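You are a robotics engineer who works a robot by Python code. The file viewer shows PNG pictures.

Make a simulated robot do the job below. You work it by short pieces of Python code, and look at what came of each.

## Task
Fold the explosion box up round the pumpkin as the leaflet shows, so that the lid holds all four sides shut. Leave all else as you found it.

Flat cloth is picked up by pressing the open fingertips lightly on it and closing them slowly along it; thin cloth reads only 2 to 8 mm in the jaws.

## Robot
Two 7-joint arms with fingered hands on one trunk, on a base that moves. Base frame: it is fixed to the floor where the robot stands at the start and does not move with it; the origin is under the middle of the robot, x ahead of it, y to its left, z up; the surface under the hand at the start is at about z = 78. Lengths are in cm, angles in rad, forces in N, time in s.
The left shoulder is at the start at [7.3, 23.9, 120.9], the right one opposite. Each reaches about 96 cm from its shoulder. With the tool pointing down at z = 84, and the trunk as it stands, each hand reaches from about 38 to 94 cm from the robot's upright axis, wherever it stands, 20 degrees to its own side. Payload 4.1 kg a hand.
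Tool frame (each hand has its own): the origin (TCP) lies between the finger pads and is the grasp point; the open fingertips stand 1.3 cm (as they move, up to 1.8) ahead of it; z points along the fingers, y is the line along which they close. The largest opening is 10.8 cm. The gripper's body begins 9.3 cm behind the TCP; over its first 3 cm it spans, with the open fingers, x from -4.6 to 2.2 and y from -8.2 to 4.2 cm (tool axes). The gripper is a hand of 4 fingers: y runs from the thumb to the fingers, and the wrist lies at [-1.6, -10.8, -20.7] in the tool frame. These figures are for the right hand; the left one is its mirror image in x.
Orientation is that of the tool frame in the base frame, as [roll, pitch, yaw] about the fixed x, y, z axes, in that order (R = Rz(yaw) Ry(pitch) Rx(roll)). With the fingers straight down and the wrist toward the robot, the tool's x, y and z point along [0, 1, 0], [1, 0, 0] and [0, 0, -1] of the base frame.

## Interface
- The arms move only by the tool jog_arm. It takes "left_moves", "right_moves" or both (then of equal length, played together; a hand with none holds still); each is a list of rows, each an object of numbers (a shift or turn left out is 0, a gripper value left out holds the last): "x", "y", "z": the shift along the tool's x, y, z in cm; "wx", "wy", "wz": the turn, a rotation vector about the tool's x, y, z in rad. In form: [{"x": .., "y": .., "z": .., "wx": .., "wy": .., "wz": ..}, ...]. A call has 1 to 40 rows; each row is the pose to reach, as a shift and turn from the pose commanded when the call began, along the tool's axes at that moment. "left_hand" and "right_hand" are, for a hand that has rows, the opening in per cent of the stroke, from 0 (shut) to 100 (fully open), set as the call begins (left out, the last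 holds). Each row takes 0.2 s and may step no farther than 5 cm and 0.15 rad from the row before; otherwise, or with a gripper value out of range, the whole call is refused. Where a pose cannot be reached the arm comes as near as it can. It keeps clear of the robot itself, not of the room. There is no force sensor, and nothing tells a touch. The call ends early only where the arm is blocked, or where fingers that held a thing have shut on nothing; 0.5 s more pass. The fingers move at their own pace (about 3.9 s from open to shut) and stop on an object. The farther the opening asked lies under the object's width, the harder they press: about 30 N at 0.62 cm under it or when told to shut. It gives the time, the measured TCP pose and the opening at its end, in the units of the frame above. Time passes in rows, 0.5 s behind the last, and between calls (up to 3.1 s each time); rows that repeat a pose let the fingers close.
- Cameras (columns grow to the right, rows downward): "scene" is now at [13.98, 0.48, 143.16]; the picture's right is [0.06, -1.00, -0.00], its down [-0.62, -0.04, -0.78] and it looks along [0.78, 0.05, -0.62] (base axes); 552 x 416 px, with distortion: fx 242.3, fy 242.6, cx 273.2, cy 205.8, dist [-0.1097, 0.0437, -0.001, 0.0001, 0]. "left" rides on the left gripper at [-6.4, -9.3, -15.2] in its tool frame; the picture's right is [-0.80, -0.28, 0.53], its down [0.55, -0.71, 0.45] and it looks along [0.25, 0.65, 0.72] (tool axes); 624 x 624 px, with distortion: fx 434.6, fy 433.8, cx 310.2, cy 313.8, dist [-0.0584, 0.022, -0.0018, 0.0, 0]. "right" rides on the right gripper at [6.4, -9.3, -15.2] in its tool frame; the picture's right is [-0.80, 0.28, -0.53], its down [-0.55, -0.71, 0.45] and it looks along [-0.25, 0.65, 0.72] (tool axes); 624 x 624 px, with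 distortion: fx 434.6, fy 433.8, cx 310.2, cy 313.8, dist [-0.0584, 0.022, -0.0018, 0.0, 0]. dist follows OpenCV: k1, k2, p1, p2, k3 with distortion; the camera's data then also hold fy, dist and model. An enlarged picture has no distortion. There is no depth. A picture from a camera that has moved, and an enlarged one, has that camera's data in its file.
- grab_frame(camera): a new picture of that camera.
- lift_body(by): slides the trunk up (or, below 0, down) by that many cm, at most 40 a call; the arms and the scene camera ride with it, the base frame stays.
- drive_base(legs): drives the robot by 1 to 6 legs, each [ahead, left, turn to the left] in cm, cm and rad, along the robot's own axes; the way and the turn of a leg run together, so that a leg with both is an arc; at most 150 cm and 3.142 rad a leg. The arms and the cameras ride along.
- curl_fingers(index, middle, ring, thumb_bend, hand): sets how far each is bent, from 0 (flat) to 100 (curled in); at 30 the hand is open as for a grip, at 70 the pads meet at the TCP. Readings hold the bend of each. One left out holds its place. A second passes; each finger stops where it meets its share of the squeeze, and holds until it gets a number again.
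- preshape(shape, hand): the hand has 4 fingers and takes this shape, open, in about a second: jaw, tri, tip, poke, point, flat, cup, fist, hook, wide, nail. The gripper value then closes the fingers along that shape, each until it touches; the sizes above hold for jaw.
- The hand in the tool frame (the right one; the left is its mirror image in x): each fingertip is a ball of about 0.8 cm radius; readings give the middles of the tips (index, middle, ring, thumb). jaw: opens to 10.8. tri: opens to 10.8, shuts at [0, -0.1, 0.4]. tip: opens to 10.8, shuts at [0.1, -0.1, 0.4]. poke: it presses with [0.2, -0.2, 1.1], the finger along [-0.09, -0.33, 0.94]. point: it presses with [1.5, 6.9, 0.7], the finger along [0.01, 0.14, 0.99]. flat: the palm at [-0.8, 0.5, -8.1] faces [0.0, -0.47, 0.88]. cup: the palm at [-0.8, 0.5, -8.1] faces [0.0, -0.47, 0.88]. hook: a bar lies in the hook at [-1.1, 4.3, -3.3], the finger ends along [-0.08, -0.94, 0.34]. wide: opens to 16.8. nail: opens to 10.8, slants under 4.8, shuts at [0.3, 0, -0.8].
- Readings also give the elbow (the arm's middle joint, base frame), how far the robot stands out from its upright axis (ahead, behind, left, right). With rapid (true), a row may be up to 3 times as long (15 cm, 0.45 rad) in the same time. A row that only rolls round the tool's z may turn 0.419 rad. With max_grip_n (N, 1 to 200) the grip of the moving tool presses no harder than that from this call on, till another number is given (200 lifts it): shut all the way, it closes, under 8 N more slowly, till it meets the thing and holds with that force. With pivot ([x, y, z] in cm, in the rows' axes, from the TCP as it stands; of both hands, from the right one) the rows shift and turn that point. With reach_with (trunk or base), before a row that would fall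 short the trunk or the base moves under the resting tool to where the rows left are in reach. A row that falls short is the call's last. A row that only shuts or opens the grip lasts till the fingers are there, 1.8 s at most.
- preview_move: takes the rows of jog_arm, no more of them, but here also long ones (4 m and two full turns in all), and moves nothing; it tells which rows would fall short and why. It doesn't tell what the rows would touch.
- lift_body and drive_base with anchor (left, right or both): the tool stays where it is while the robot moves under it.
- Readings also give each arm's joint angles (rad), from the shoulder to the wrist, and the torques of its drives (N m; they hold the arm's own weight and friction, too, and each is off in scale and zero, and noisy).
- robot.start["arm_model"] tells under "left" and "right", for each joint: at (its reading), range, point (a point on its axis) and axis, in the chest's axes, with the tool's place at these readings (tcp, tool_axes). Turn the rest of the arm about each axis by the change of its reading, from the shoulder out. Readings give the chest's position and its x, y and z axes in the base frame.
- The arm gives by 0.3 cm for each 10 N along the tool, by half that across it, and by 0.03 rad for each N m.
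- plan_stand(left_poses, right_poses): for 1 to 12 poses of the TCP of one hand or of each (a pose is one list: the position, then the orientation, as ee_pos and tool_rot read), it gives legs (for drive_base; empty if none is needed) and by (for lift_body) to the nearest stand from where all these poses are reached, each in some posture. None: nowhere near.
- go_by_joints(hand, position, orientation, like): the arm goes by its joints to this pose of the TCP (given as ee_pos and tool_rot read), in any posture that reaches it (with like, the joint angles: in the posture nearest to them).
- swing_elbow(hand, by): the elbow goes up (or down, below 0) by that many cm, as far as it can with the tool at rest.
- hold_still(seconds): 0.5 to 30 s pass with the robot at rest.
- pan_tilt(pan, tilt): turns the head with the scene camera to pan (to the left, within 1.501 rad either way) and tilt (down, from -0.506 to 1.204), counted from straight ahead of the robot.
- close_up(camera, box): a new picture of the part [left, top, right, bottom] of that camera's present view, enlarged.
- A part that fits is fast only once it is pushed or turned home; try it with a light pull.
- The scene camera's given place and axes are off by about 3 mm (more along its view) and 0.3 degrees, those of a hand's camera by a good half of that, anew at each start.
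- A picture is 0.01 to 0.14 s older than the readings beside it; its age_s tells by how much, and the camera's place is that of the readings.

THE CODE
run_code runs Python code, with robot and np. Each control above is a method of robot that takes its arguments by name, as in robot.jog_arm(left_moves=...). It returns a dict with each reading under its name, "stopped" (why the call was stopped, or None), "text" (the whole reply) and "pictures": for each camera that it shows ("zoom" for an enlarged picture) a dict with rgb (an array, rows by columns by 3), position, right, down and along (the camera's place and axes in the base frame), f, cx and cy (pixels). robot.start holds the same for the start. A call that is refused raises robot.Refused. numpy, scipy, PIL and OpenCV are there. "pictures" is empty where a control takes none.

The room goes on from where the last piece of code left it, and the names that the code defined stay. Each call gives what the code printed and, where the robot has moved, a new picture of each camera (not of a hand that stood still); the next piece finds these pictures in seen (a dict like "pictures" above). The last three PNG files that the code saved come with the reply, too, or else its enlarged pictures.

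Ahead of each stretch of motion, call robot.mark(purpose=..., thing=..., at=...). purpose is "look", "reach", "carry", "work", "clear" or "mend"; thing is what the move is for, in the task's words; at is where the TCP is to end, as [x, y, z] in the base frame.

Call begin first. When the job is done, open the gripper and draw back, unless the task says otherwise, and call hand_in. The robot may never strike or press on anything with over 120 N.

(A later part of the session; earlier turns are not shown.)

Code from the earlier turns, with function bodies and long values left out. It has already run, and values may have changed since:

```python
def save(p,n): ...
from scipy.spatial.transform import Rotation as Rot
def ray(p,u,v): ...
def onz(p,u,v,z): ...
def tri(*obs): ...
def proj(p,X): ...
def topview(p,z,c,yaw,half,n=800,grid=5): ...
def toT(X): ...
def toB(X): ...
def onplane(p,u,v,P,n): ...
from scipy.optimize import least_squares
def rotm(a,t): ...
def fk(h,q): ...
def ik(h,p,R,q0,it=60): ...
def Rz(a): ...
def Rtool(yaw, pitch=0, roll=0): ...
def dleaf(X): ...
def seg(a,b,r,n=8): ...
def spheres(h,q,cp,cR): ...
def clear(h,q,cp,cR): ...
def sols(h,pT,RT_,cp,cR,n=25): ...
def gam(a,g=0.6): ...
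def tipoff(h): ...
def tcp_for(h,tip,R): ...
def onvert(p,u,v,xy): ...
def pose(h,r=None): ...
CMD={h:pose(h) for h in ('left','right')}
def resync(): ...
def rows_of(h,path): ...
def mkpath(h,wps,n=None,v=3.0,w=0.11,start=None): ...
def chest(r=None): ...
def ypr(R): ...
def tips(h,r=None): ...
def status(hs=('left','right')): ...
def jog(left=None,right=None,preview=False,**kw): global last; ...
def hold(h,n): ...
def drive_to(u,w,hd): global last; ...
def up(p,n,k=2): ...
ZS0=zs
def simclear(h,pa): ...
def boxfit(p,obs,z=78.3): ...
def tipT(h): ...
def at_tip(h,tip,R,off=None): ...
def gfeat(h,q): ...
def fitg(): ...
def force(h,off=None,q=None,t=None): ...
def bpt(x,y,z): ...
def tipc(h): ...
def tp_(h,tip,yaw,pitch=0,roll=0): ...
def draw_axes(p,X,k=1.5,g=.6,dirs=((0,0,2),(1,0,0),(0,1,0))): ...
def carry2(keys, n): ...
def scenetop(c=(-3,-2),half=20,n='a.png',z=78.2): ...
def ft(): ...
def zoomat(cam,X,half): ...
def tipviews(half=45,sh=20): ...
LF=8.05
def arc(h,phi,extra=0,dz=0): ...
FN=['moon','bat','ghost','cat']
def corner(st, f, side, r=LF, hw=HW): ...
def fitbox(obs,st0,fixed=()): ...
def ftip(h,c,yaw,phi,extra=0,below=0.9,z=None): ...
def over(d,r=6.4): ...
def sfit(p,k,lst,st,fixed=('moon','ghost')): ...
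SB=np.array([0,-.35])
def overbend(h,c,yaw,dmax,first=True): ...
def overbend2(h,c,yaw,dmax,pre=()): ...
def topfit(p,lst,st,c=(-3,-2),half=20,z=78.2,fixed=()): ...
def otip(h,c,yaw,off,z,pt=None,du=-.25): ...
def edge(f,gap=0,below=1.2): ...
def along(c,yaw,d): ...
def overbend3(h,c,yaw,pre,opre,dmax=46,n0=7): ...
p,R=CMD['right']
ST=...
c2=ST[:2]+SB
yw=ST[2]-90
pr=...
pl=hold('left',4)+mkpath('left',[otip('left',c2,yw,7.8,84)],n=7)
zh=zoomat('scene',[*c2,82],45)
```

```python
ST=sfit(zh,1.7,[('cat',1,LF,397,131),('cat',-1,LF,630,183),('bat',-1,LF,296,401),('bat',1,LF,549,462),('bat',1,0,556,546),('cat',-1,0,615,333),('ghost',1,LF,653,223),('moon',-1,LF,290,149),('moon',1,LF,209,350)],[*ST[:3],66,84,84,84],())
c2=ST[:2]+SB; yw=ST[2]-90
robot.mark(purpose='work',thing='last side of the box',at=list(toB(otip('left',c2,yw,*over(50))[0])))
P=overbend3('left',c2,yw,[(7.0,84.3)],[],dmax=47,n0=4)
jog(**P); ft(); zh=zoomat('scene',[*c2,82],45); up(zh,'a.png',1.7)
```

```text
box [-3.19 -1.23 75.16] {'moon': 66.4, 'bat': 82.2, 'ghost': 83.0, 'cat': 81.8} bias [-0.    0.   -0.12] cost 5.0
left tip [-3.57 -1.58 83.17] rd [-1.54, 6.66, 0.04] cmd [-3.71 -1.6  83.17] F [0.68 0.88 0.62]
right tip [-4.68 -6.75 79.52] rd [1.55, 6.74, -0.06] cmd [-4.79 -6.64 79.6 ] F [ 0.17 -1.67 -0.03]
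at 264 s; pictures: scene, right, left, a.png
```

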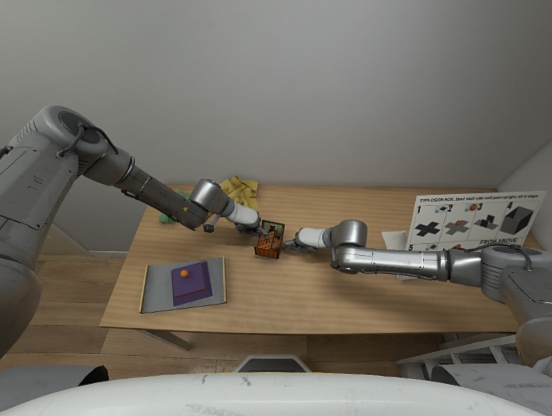

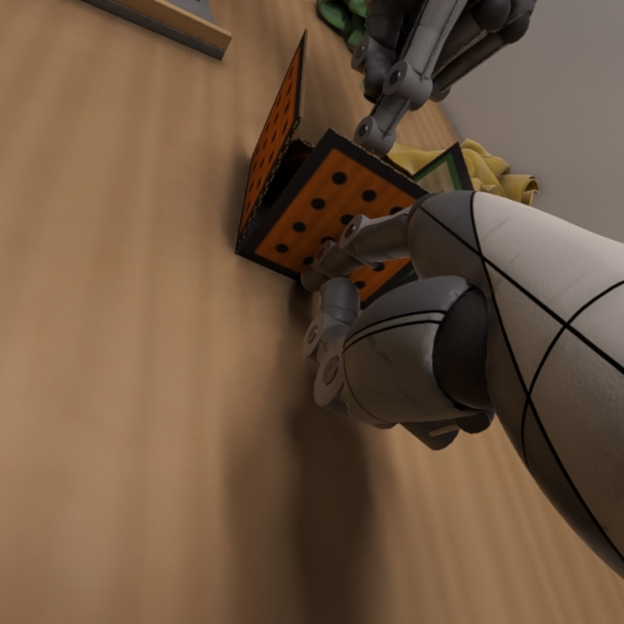

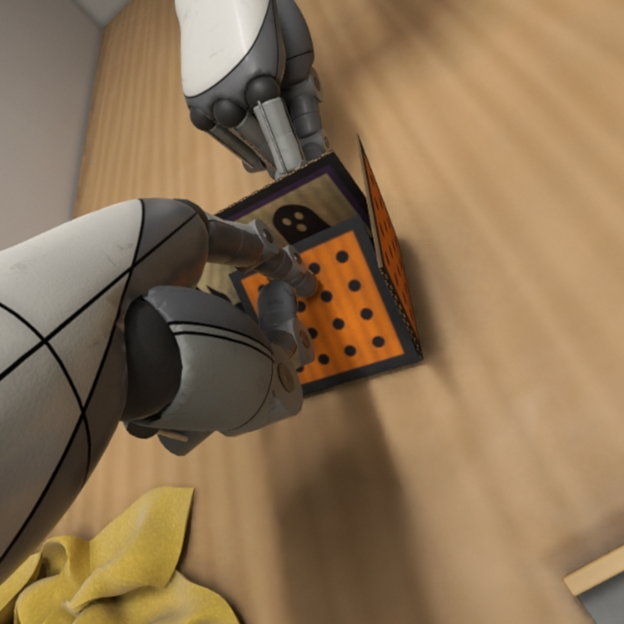

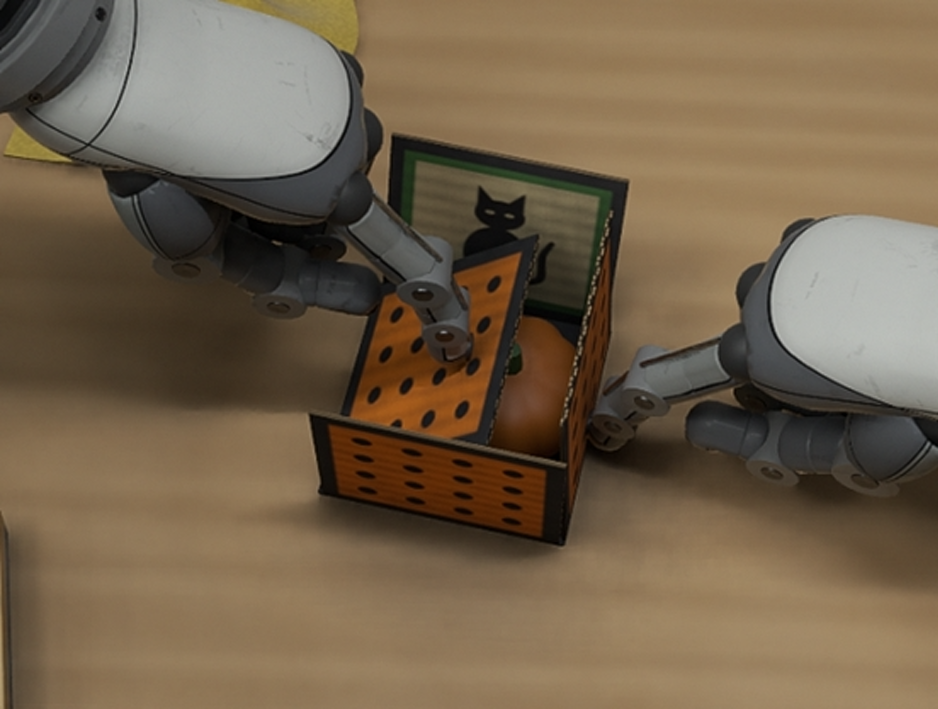

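```python
ST=sfit(zh,1.7,[('cat',1,LF,392,135),('cat',-1,LF,628,181),('bat',-1,LF,307,411),('bat',1,LF,565,465),('bat',1,0,563,545),('ghost',1,LF,610,210),('moon',-1,LF,538,235)],[*ST[:3],134,84,92,84],())
p,R=CMD['left']
jog(left=mkpath('left',[(p+[0,-.15,-1.1],R)],n=9),right=mkpath('right',[otip('right',c2,yw,7.1,80,5)],n=9)); ft()
last=robot.hold_still(seconds=10); ft(); zh=zoomat('scene',[*c2,82],45); up(zh,'a.png',1.7)
```

```text
box [-3.47 -1.71 77.64] {'moon': 134.2, 'bat': 82.3, 'ghost': 93.6, 'cat': 81.3} bias [ 0.   -0.   -0.09] cost 8.9
left tip [-3.71 -2.05 82.29] rd [-1.52, 6.7, -0.04] cmd [-3.71 -1.75 82.07] F [ 0.89 -0.23  1.67]
right tip [-5.04 -8.35 79.86] rd [1.53, 6.89, -0.12] cmd [-5.25 -8.38 80.  ] F [ 1.3   0.65 -0.9 ]
left tip [-3.6  -1.73 82.07] rd [-1.5, 6.78, 0.0] cmd [-3.71 -1.75 82.07] F [ 0.5  -0.48 -0.44]
right tip [-5.04 -8.34 79.86] rd [1.55, 6.79, -0.08] cmd [-5.25 -8.38 80.  ] F [ 1.3   0.2  -0.36]
at 276 s; pictures: scene, right, left, a.png
```

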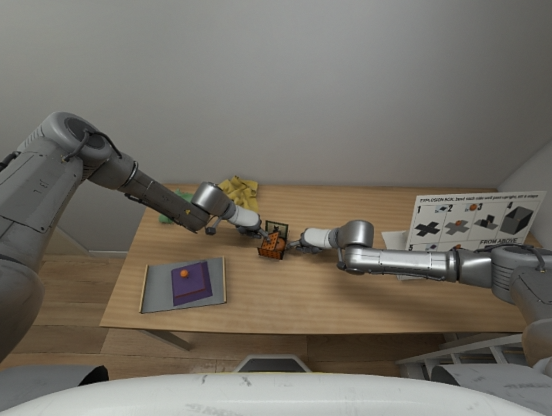

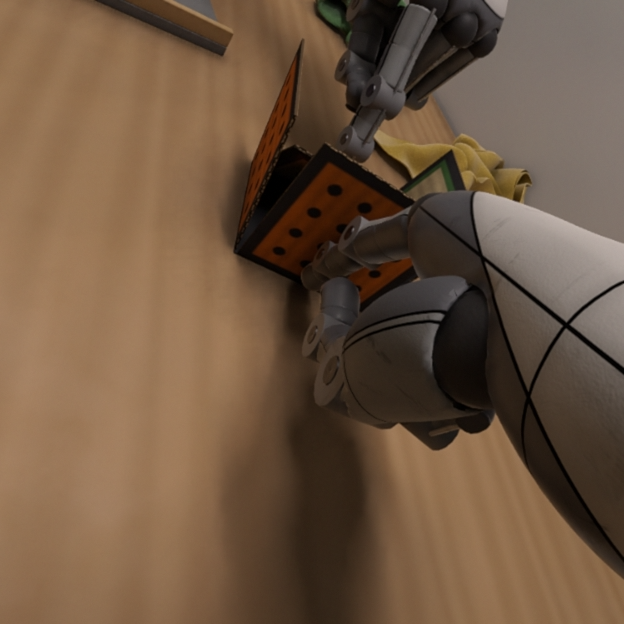

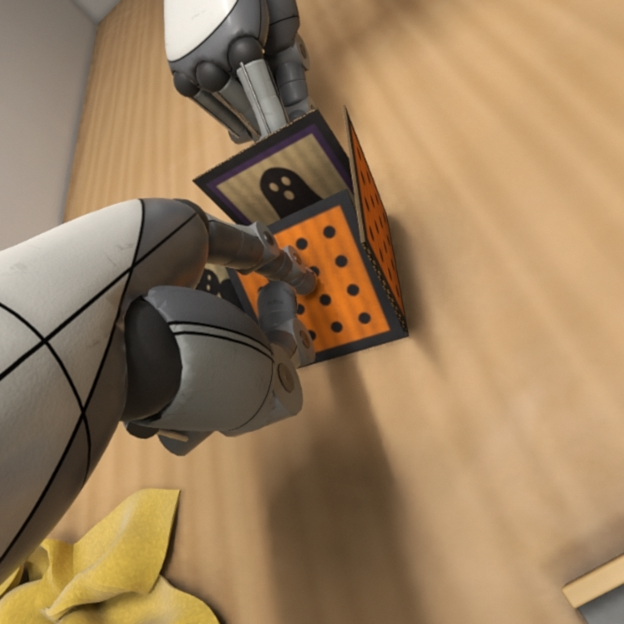

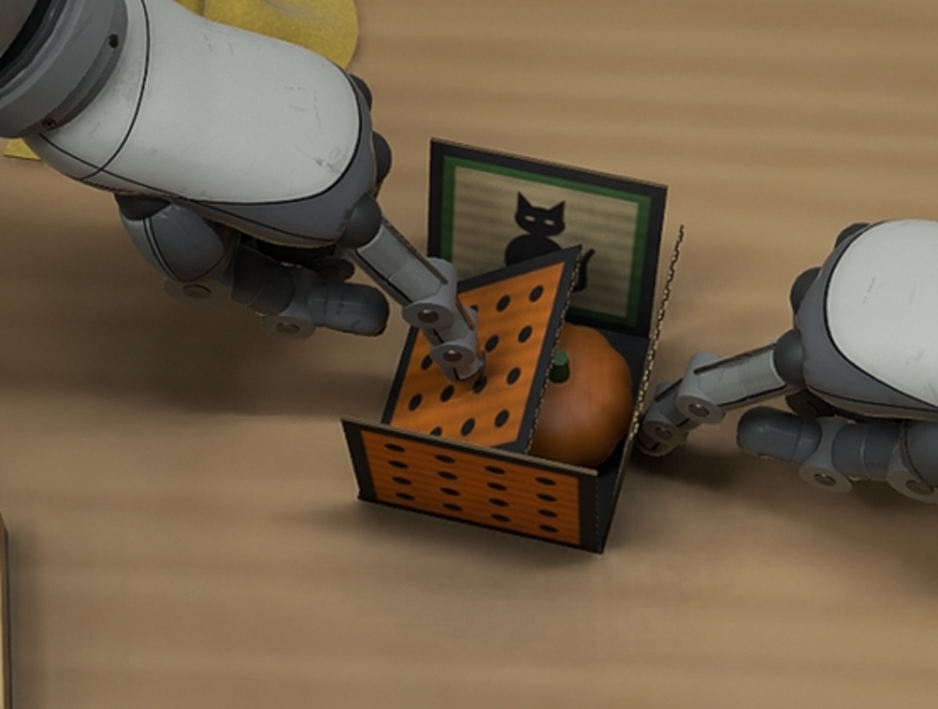

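```python
ST=sfit(zh,1.7,[('cat',1,LF,430,140),('cat',-1,LF,667,188),('bat',-1,LF,340,418),('bat',1,LF,598,472),('bat',1,0,601,553),('ghost',1,LF,681,226),('moon',-1,LF,582,244)],[*ST[:3],134,84,85,84],())
p,R=CMD['left']
jog(left=mkpath('left',[(p+[0,0,-.7],R)],n=7)); ft()
last=robot.hold_still(seconds=7); ft(); zh=zoomat('scene',[*c2,82],45); up(zh,'a.png',1.7)
```

```text
box [-3.69 -2.93 76.73] {'moon': 136.2, 'bat': 81.8, 'ghost': 85.6, 'cat': 81.4} bias [ 0.    0.   -0.05] cost 1.7
left tip [-3.51 -1.92 81.67] rd [-1.43, 6.68, 0.08] cmd [-3.71 -1.75 81.37] F [1.17 1.98 5.88]
right tip [-5.07 -8.36 79.86] rd [1.4, 6.58, -0.07] cmd [-5.25 -8.38 80.  ] F [ 1.18 -1.28 -0.68]
left tip [-3.51 -1.79 81.59] rd [-1.51, 6.85, -0.09] cmd [-3.71 -1.75 81.37] F [1.36 4.67 5.69]
right tip [-4.99 -8.49 79.89] rd [1.49, 6.66, -0.08] cmd [-5.25 -8.38 80.  ] F [ 0.4  -3.94 -0.91]
at 285 s; pictures: scene, right, left, a.png
```

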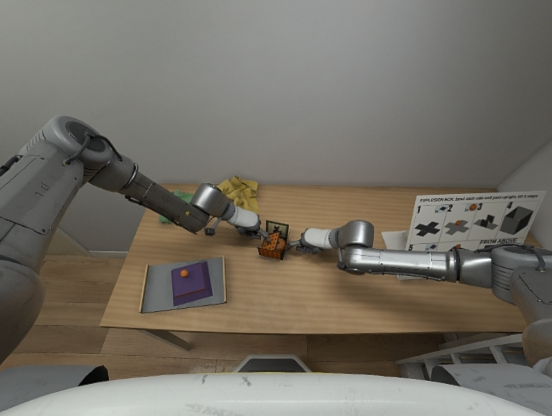

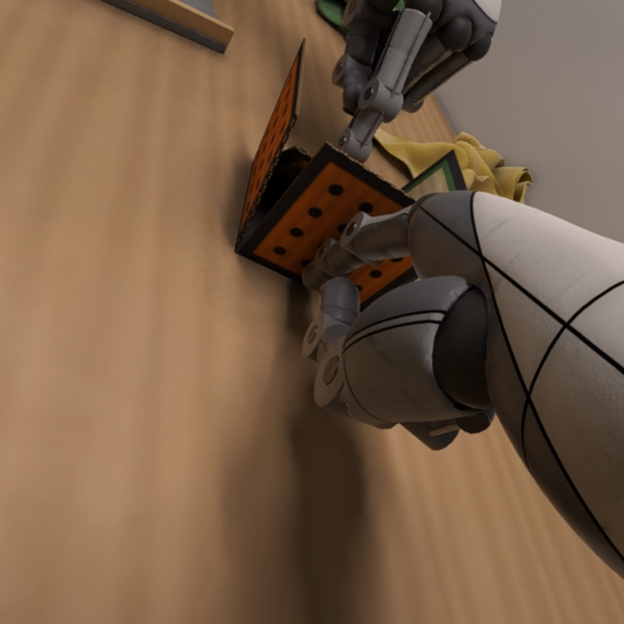

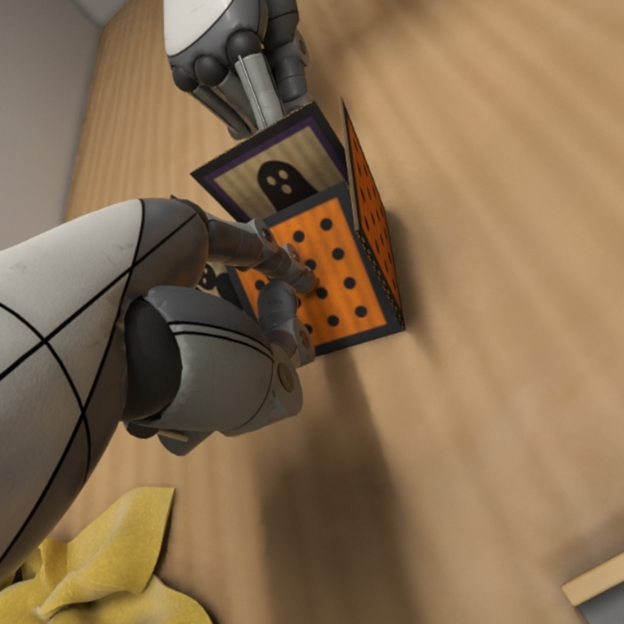

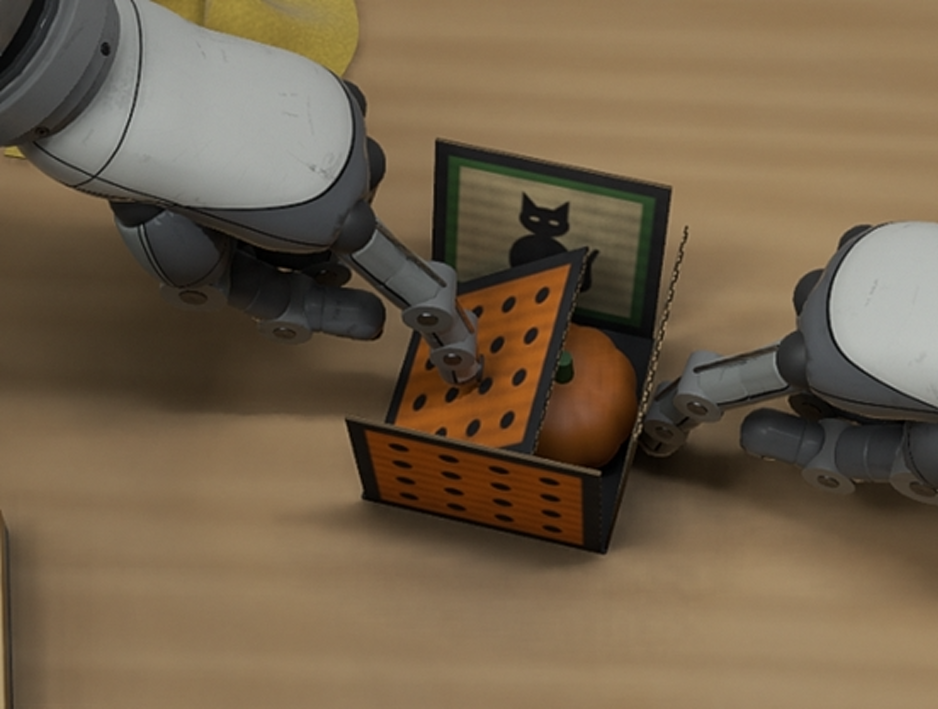

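```python
ST=sfit(zh,1.7,[('cat',1,LF,436,140),('cat',-1,LF,672,187),('bat',-1,LF,344,417),('bat',1,LF,602,472),('bat',1,0,605,553),('ghost',1,LF,686,226),('moon',-1,LF,588,247)],[*ST[:3],134,84,85,84],())
c2=ST[:2]+SB; yw=ST[2]-90
robot.mark(purpose='work',thing='pumpkin to the middle of the box',at=list(toB(otip('right',c2,yw,*over(30))[0])))
pl=mkpath('left',[otip('left',c2,yw,1.9,83.3,du=-.5),otip('left',c2,yw,4,84),otip('left',c2,yw,6.8,83.5),otip('left',c2,yw,6.7,80.5,4)],n=11)
pr=hold('right',2)+mkpath('right',[otip('right',c2,yw,6.6,81,2),otip('right',c2,yw,6.7,84.6)],n=9)
jog(left=pl,right=pr); zh=zoomat('scene',[*c2,82],45); up(zh,'a.png',1.7)
```

```text
box [-3.69 -3.06 76.58] {'moon': 137.0, 'bat': 81.9, 'ghost': 85.6, 'cat': 81.1} bias [ 0.    0.   -0.06] cost 2.0
at 288 s; pictures: scene, right, left, a.png
```

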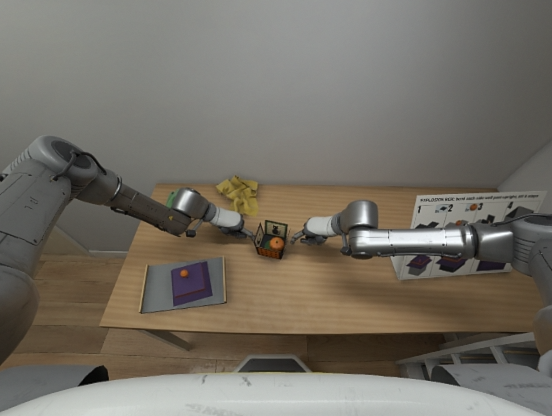

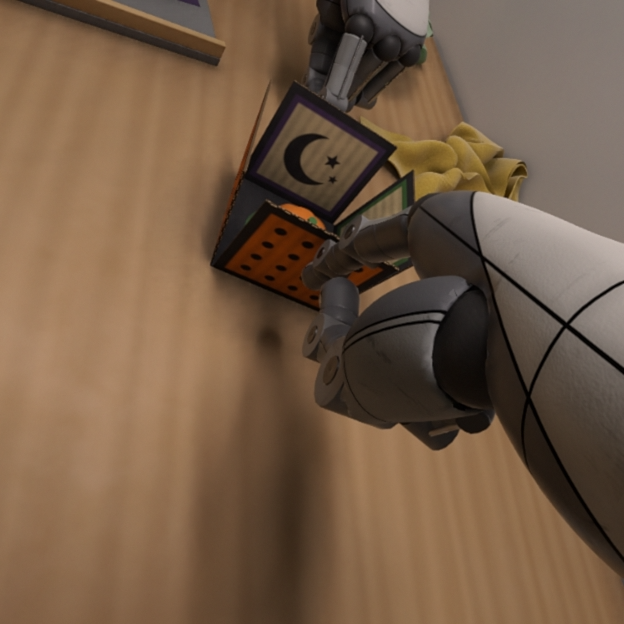

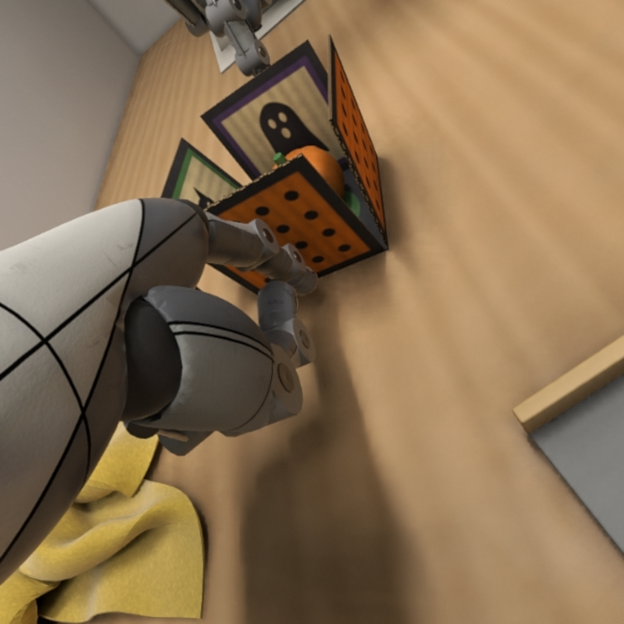

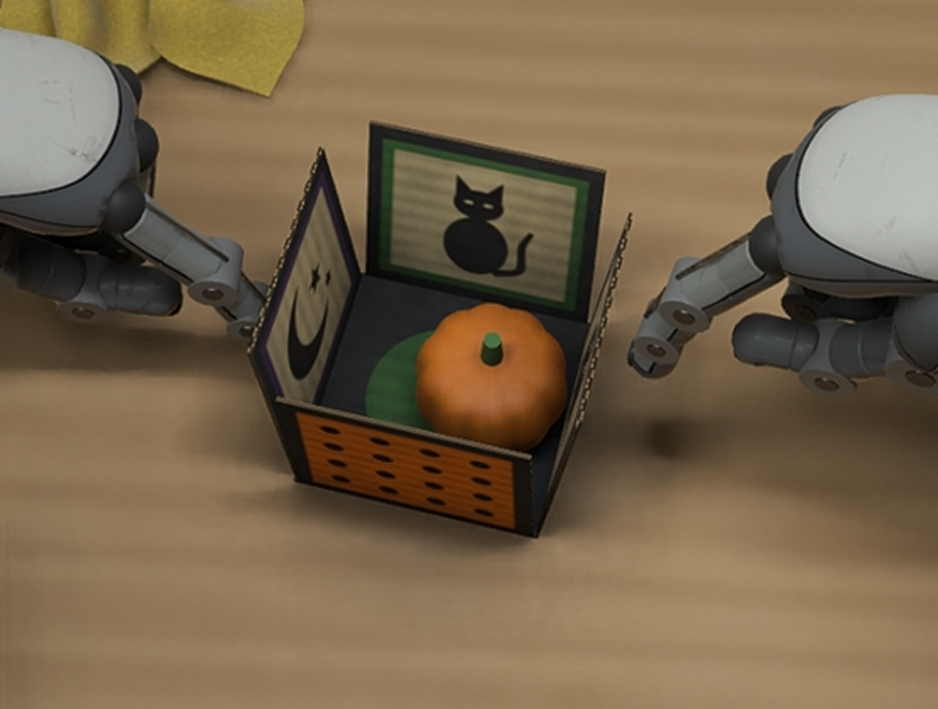

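```python
ST=sfit(zh,1.7,[('cat',1,LF,370,124),('cat',-1,LF,606,173),('bat',-1,LF,274,397),('bat',1,LF,532,456),('bat',1,0,537,537),('ghost',1,LF,629,212),('ghost',-1,LF,576,427),('moon',-1,LF,323,147),('moon',1,LF,250,352),('cat',1,0,362,273),('cat',-1,0,588,323)],[*ST[:3],82,84,83,84],())
c2=ST[:2]+SB; yw=ST[2]-90; c3=along(c2,yw,.25)
pl=mkpath('left',[otip('left',c2,yw,5.4,79.6,5)],n=4)
pr=hold('right',1)+mkpath('right',[otip('right',c3,yw,*over(d),du=-.3) for d in (0,12,22,28.5)],n=12)
pr+=[pr[-1]]; pr+=mkpath('right',[otip('right',c2,yw,4.5,85.3),otip('right',c2,yw,9,86)],n=8,start=pr[-1])
pl+=[pl[-1]]*13; pl+=mkpath('left',[otip('left',c2,yw,7.5,81,2),otip('left',c2,yw,9.5,86)],n=5,start=pl[-1])
jog(left=pl,right=pr); zh=zoomat('scene',[*c2,82],45); up(zh,'a.png',1.7); status()
```

```text
box [-3.5  -2.61 76.08] {'moon': 82.3, 'bat': 81.8, 'ghost': 83.0, 'cat': 81.9} bias [ 0.    0.   -0.09] cost 5.0
t 292.6 stopped None chest [-58.52  -3.42 135.5 ] head 0.5
left p [-0.47 13.26 86.33] err [ 0.08  0.04 -0.03] ypr [-85.31  -2.67   0.29] w 10.35 point [28.0, 100.0, 100.0, 99.0] 
   q [ 1.45  0.75 -2.4   1.57  0.56  0.28  0.68] elbow [-15.22  36.48 135.44] clr leaf 52.9 wall 21.2 
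   tips [[-1.49, 6.66, 0.01], [1.1, -0.83, -6.22], [2.73, -1.03, -6.76], [-1.08, 3.5, -2.99]] tq [23.37, 7.07, 6.0, -1.41, 0.08, 0.58, 0.0]
right p [ -7.8  -18.34  86.41] err [-0.03 -0.    0.05] ypr [62.12 -2.84 -0.06] w 0.0 point [28.0, 99.0, 100.0, 99.0] 
   q [ 0.78  0.99 -1.47  2.    0.7  -0.59  0.37] elbow [-27.9  -54.14 120.91] clr leaf 13.3 wall 30.1 
   tips [[1.44, 6.82, 0.0], [-1.1, -0.68, -6.12], [-2.66, -1.06, -6.8], [1.02, 3.5, -2.98]] tq [15.92, 9.78, 7.09, 3.63, -0.9, 0.56, -0.02]
at 293 s; pictures: scene, right, left, a.png
```

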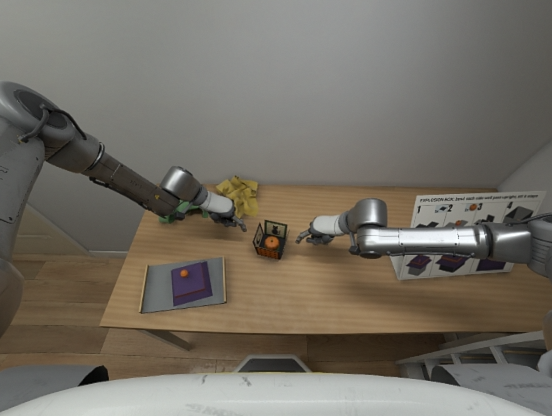

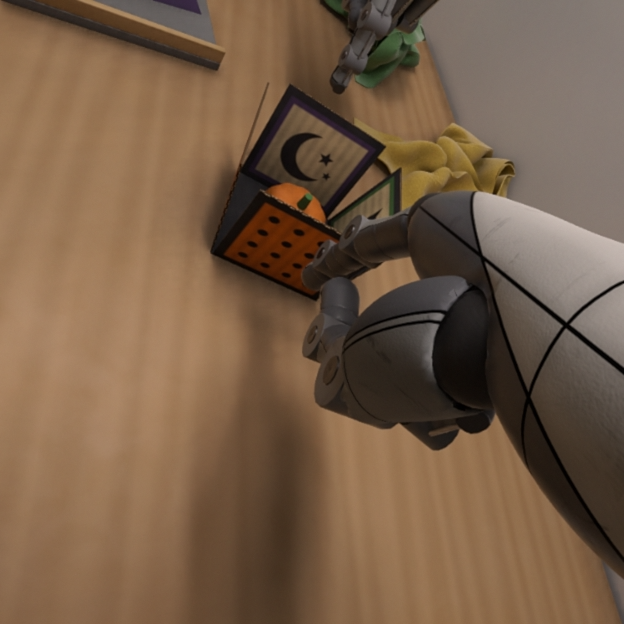

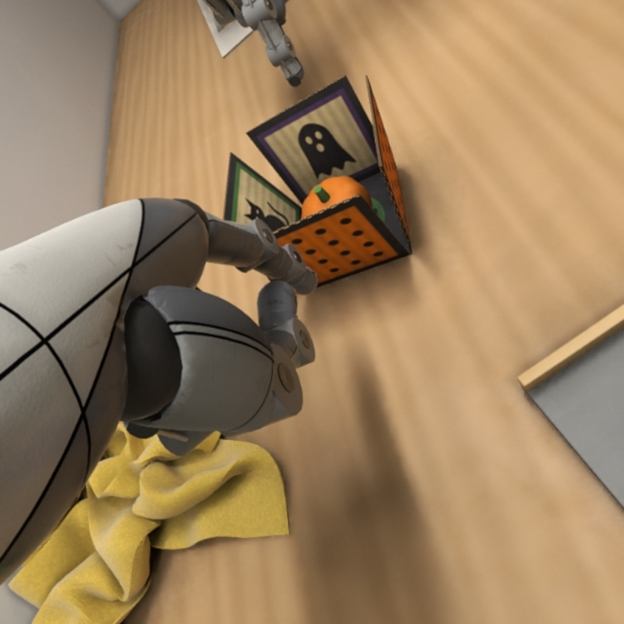

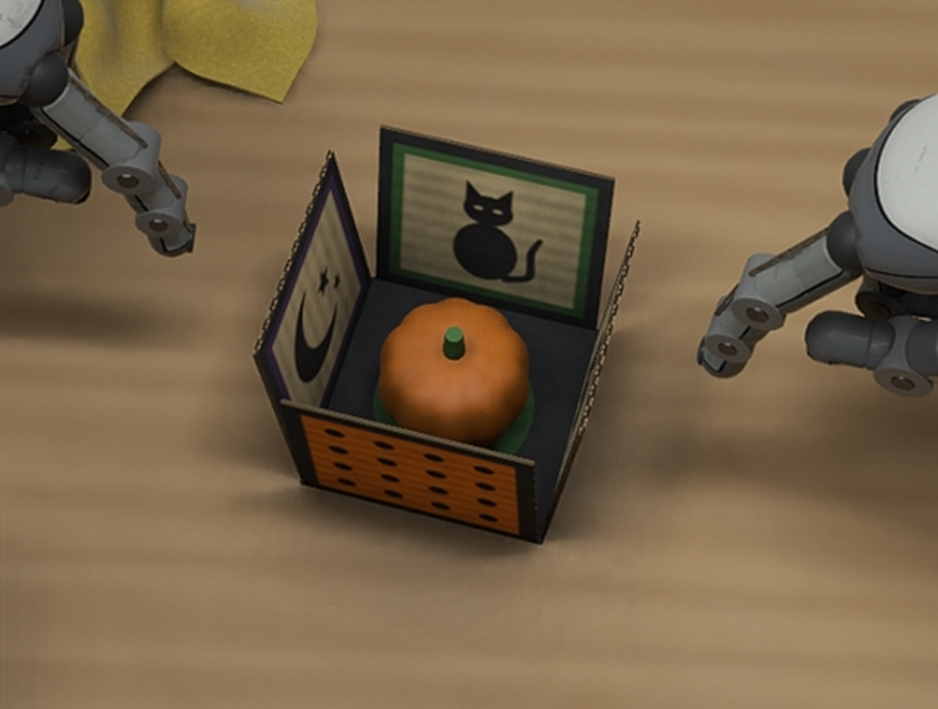

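```python
L=seen['left'];Rr_=seen['right']; k=1.7
obs=[(zh,f,s,r,(a/k,b/k)) for f,s,r,a,b in [('cat',1,LF,380,127),('cat',-1,LF,615,179),('bat',-1,LF,280,400),('bat',1,LF,535,462),('bat',1,0,541,543),('ghost',1,LF,638,220),('ghost',-1,LF,582,433),('moon',-1,LF,331,151),('moon',1,LF,257,355),('cat',1,0,371,277),('cat',-1,0,596,329)]]
obs+=[(L,'ghost',-1,LF,(346,74)),(L,'ghost',1,LF,(246,133)),(L,'bat',1,LF,(367,75)),(L,'moon',1,LF,(359,195)),(L,'cat',-1,LF,(231,151)),(L,'moon',1,0,(412,253))]
obs+=[(Rr_,'moon',1,LF,(290,83)),(Rr_,'moon',-1,LF,(387,146)),(Rr_,'bat',-1,LF,(268,83)),(Rr_,'cat',1,LF,(402,167)),(Rr_,'ghost',-1,LF,(260,189)),(Rr_,'ghost',-1,0,(210,253))]
ST=fitbox(obs,ST); STB=ST.copy()
TOP=np.array([corner(ST,f,s) for f in FN for s in (1,-1)]); print(TOP.mean(0))
last=robot.preshape(shape='tri',hand='left')
KN=np.array([-17.88,23.58,86.85]); Rl=Rtool(-15,0)
robot.mark(purpose='reach',thing='lid',at=list(toB(KN)))
pl=mkpath('left',[([-5,16,93],Rtool(-62,0)),(KN+[0,0,6],Rl)],v=2.5,w=.1)
r=jog(left=pl+mkpath('left',[(KN,Rl)],start=pl[-1]),preview=True)
if 'every row is in reach' in r['text']:
    jog(left=pl,left_hand=50); status(['left'])
```

```text
box [-3.44 -2.68 75.16] {'moon': 81.9, 'bat': 81.5, 'ghost': 82.8, 'cat': 81.2} bias [-0.    0.27 -0.17  0.04  0.02 -0.01 -0.04 -0.29 -0.02] cost 17.2
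[-3.43 -2.66 86.22]
every row is in reach
left fingertips at the last pose, as now bent (base frame): [[57.2, 12.7, 86.3], [56.6, 14.5, 86.3], [49.7, 14.6, 92.6], [45.2, 11.4, 86.4]]
t 296.9 stopped None chest [-58.61  -3.32 135.29] head 0.5
left p [-17.7   23.62  92.62] err [ 0.18  0.04 -0.23] ypr [-15.41   0.38  -0.17] w 5.4 tri [50.0, 50.0, 95.0, 48.0] 
   q [ 0.53  1.35 -1.52  2.37 -0.12 -0.92  1.55] elbow [-40.12  56.32 127.23] clr leaf 66.0 wall 40.6 
   tips [[-0.95, 3.41, 0.32], [0.91, 3.47, 0.35], [2.72, -0.84, -5.91], [0.28, -3.46, 0.28]] tq [9.92, 13.19, 6.46, 5.85, -1.21, 0.05, 0.01]
at 297 s; pictures: scene, left
```

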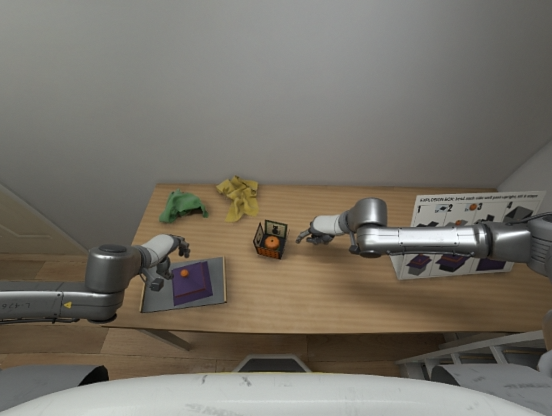

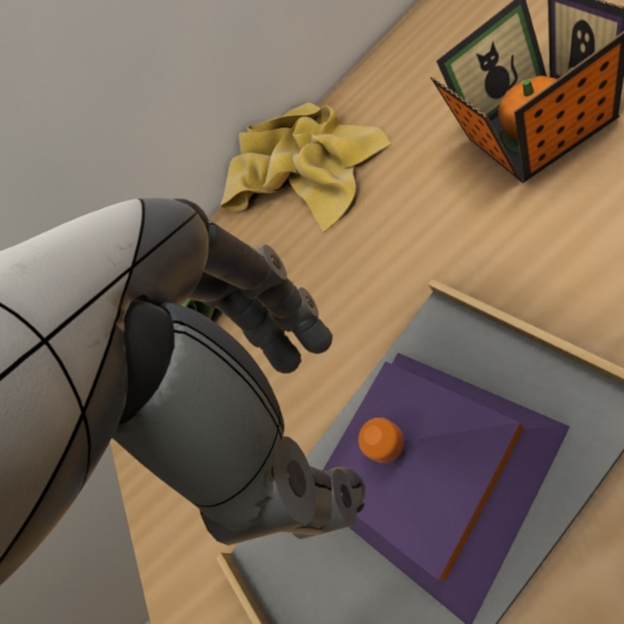

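```python
L=seen['left']; zl_=zoomat('scene',[-18,23.6,82],40); up(zl_,'a.png',1.7)
# lid model points (lid frame, origin at the rim centre)
RH,BH,BZ,KZ=6.27,4.67,3.6,8.72
LP=dict(r_fr=(RH,-RH,0),r_nr=(-RH,-RH,0),r_nl=(-RH,RH,0),r_fl=(RH,RH,0),b_fr=(BH,-BH,BZ),b_nr=(-BH,-BH,BZ),b_nl=(-BH,BH,BZ),b_fl=(BH,BH,BZ),top=(0,0,KZ))
def lidR(x): return Rot.from_euler('ZYX',x[3:6],degrees=True).as_matrix()
def fitlid(obs,x0,level=False):
    cams=list({id(o[0]):o[0] for o in obs}.values()); ids=[id(c) for c in cams]
    def res(x):
        R=lidR(x); out=[]
        for p,n,uv in obs:
            k=ids.index(id(p)); X=toB(x[:3]+R@LP[n]+x[6+3*k:9+3*k]); o,d=ray(p,*uv); out+=list(np.cross(X-o,d)/.05)
        return out+list(x[6:]/.15)+list(x[4:6]/(0.2 if level else 20))
    s=least_squares(res,np.r_[x0,np.zeros(3*len(cams))]); print('lid',s.x[:6],'bias',s.x[6:],'cost %.1f'%s.cost); return s.x
x=fitlid([(L,'r_fr',(397,352)),(L,'r_nr',(570,427)),(L,'b_fr',(385,361)),(L,'b_nr',(519,424)),(L,'b_nl',(440,578)),(L,'top',(373,434))],[-18,23.6,78.7,17.7,0,0],True)
```

```text
lid [-17.82  23.65  78.65  17.93  -0.19  -0.04] bias [ 0. -0. -0.] cost 9.5
at 297 s; pictures: a.png
```

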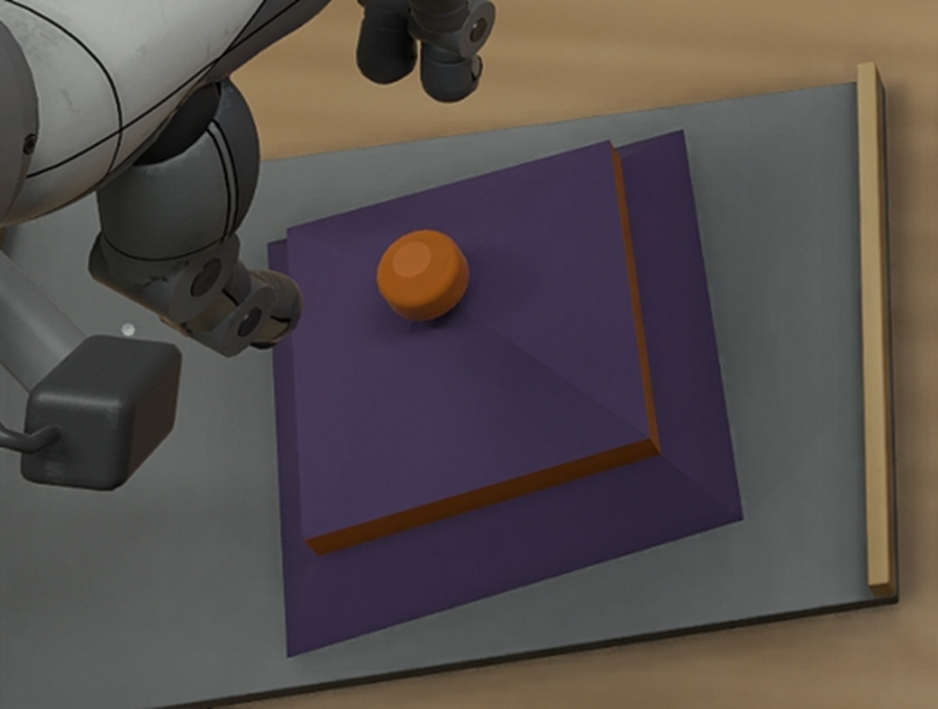

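```python
k=1.7
x=fitlid([(L,'r_fr',(397,352)),(L,'r_nr',(570,427)),(L,'b_fr',(385,361)),(L,'b_nr',(519,424)),(L,'b_nl',(440,578)),(L,'top',(373,434))]+[(zl_,n,(a/k,b/k)) for n,a,b in [('r_fr',683,129),('r_nr',744,519),('r_nl',287,658),('r_fl',267,243),('b_fr',610,140),('b_nr',652,435),('b_nl',304,540),('b_fl',286,228),('top',411,258)]],x[:6],True)
KN=np.array([x[0]-.1,x[1],86.85])
jog(left=mkpath('left',[(KN,Rl)],n=6)); 
jog(left=hold('left',1),left_hand=0,max_grip_n=14); status(['left']); print(tips('left'))
```

```text
lid [-17.78  23.85  78.73  17.95  -0.1    0.08] bias [-0.05 -0.19 -0.05  0.05  0.19  0.05] cost 14.8
t 301.5 stopped None chest [-58.57  -3.34 135.29] head 0.5
left p [-17.6   23.91  86.64] err [ 0.28  0.06 -0.21] ypr [-15.52   0.32  -0.17] w 1.23 tri [66.0, 71.0, 98.0, 62.0] 
   q [ 0.44  1.25 -1.5   2.21 -0.21 -0.84  1.57] elbow [-40.77  55.51 123.22] clr leaf 65.4 wall 40.5 
   tips [[-0.96, 1.23, 0.49], [0.96, 0.66, 0.28], [2.72, -0.82, -6.49], [0.14, -1.94, 0.31]] tq [8.73, 12.36, 6.34, 6.01, -1.2, -0.08, 0.01]
[[-16.66  22.65  86.16]
 [-16.7   24.66  86.36]
 [-17.69  26.78  93.12]
 [-19.43  24.56  86.32]]
at 301 s; pictures: scene, left
```

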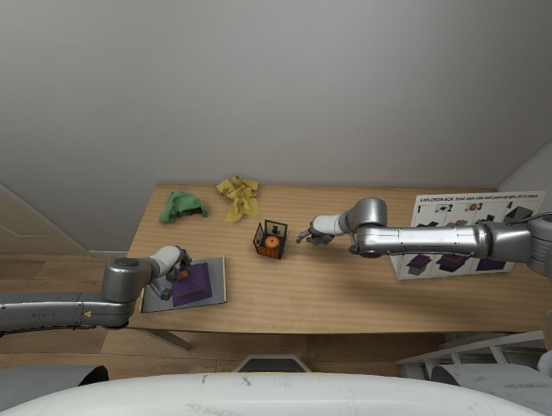

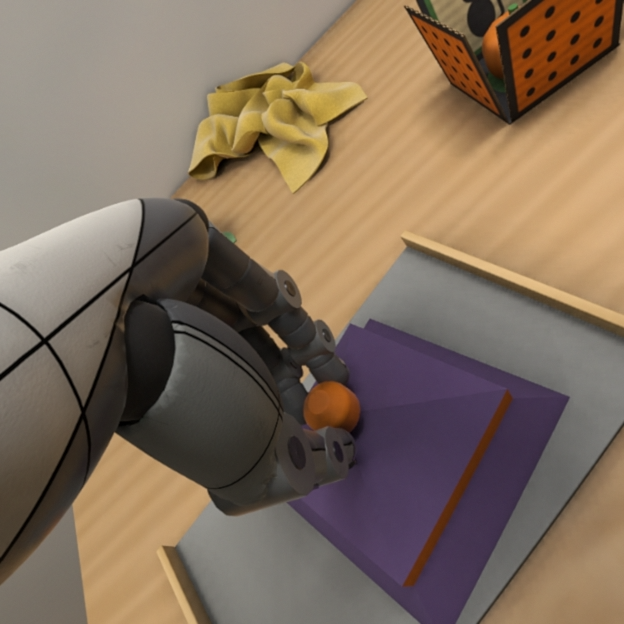

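```python
status()
print(seen.keys())
print(LP)
print(STB)
```

```text
t 301.5 stopped None chest [-58.57  -3.34 135.29] head 0.5
left p [-17.6   23.91  86.64] err [ 0.28  0.06 -0.21] ypr [-15.52   0.32  -0.17] w 1.23 tri [66.0, 71.0, 98.0, 62.0] 
   q [ 0.44  1.25 -1.5   2.21 -0.21 -0.84  1.57] elbow [-40.77  55.51 123.22] clr leaf 65.4 wall 40.5 
   tips [[-0.96, 1.23, 0.49], [0.96, 0.66, 0.28], [2.72, -0.82, -6.49], [0.14, -1.94, 0.31]] tq [8.73, 12.36, 6.34, 6.01, -1.2, -0.08, 0.01]
right p [ -7.65 -18.32  86.13] err [ 0.12  0.02 -0.23] ypr [62.01 -2.96 -0.06] w 0.0 point [28.0, 99.0, 100.0, 99.0] 
   q [ 0.78  0.99 -1.47  1.99  0.7  -0.59  0.37] elbow [-27.74 -54.17 121.21] clr leaf 13.2 wall 30.0 
   tips [[1.44, 6.82, 0.0], [-1.1, -0.68, -6.12], [-2.66, -1.06, -6.8], [1.02, 3.5, -2.98]] tq [15.55, 9.71, 7.06, 4.05, -1.0, 0.5, 0.03]
dict_keys(['scene', 'right', 'left'])
{'r_fr': (6.27, -6.27, 0), 'r_nr': (-6.27, -6.27, 0), 'r_nl': (-6.27, 6.27, 0), 'r_fl': (6.27, 6.27, 0), 'b_fr': (4.67, -4.67, 3.6), 'b_nr': (-4.67, -4.67, 3.6), 'b_nl': (-4.67, 4.67, 3.6), 'b_fl': (4.67, 4.67, 3.6), 'top': (0, 0, 8.72)}
[-3.44 -2.68 75.16 81.88 81.45 82.81 81.2 ]
at 301 s; pictures: none, as the robot has not moved
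```

```python
for c,n in (('scene','a.png'),('left','b.png'),('right','c.png')):
    p=robot.grab_frame(camera=c)['pictures'][c]
    up(p,n,2 if c=='scene' else 1.5)
```

```text
at 301 s; pictures: a.png, b.png, c.png
```

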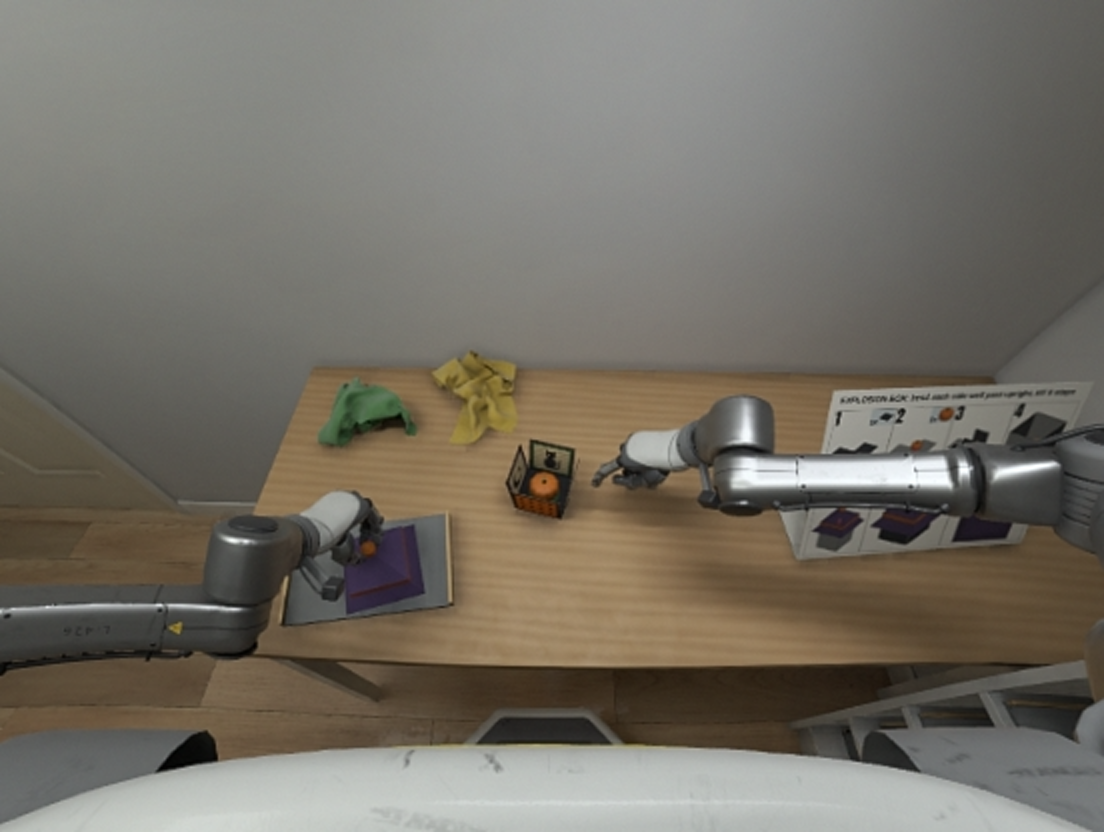

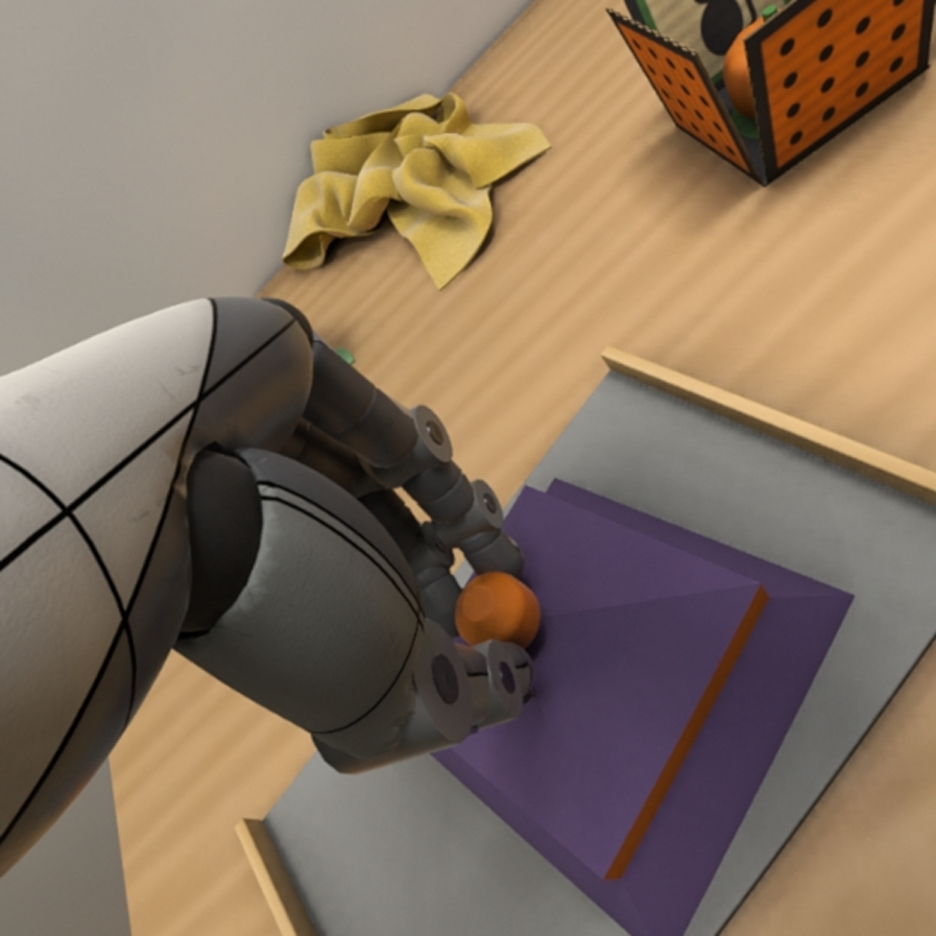

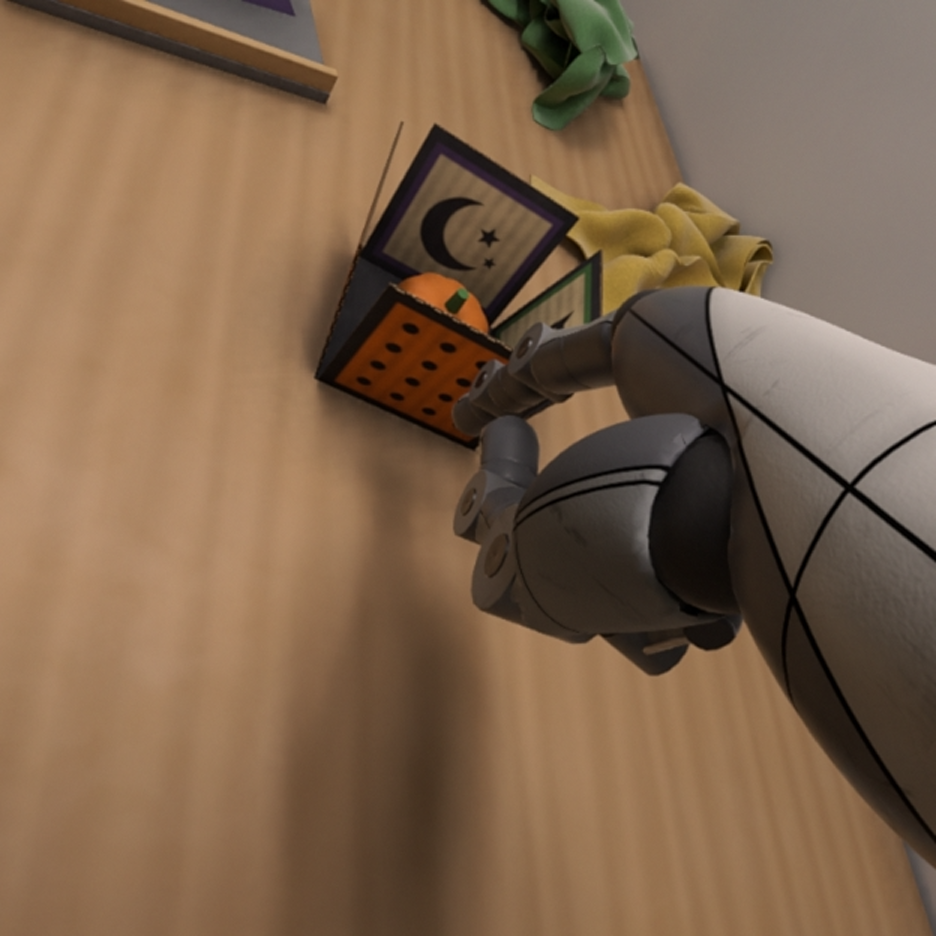

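```python
up(ZS0,'a.png',1.5)
p=robot.close_up(camera='left',box=[250,320,410,480])['pictures']['zoom']; up(p,'b.png',1.2)
PL0=robot.grab_frame(camera='left')['pictures']['left']
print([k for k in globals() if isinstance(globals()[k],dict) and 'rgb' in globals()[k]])
```

```text
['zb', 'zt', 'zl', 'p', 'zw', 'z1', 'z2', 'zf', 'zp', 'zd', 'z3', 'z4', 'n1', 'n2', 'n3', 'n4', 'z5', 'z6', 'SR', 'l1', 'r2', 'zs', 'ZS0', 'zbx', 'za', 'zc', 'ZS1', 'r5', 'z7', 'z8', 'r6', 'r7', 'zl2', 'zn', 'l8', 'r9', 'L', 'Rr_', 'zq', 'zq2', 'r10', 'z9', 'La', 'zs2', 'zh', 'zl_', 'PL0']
at 301 s; pictures: a.png, b.png
```

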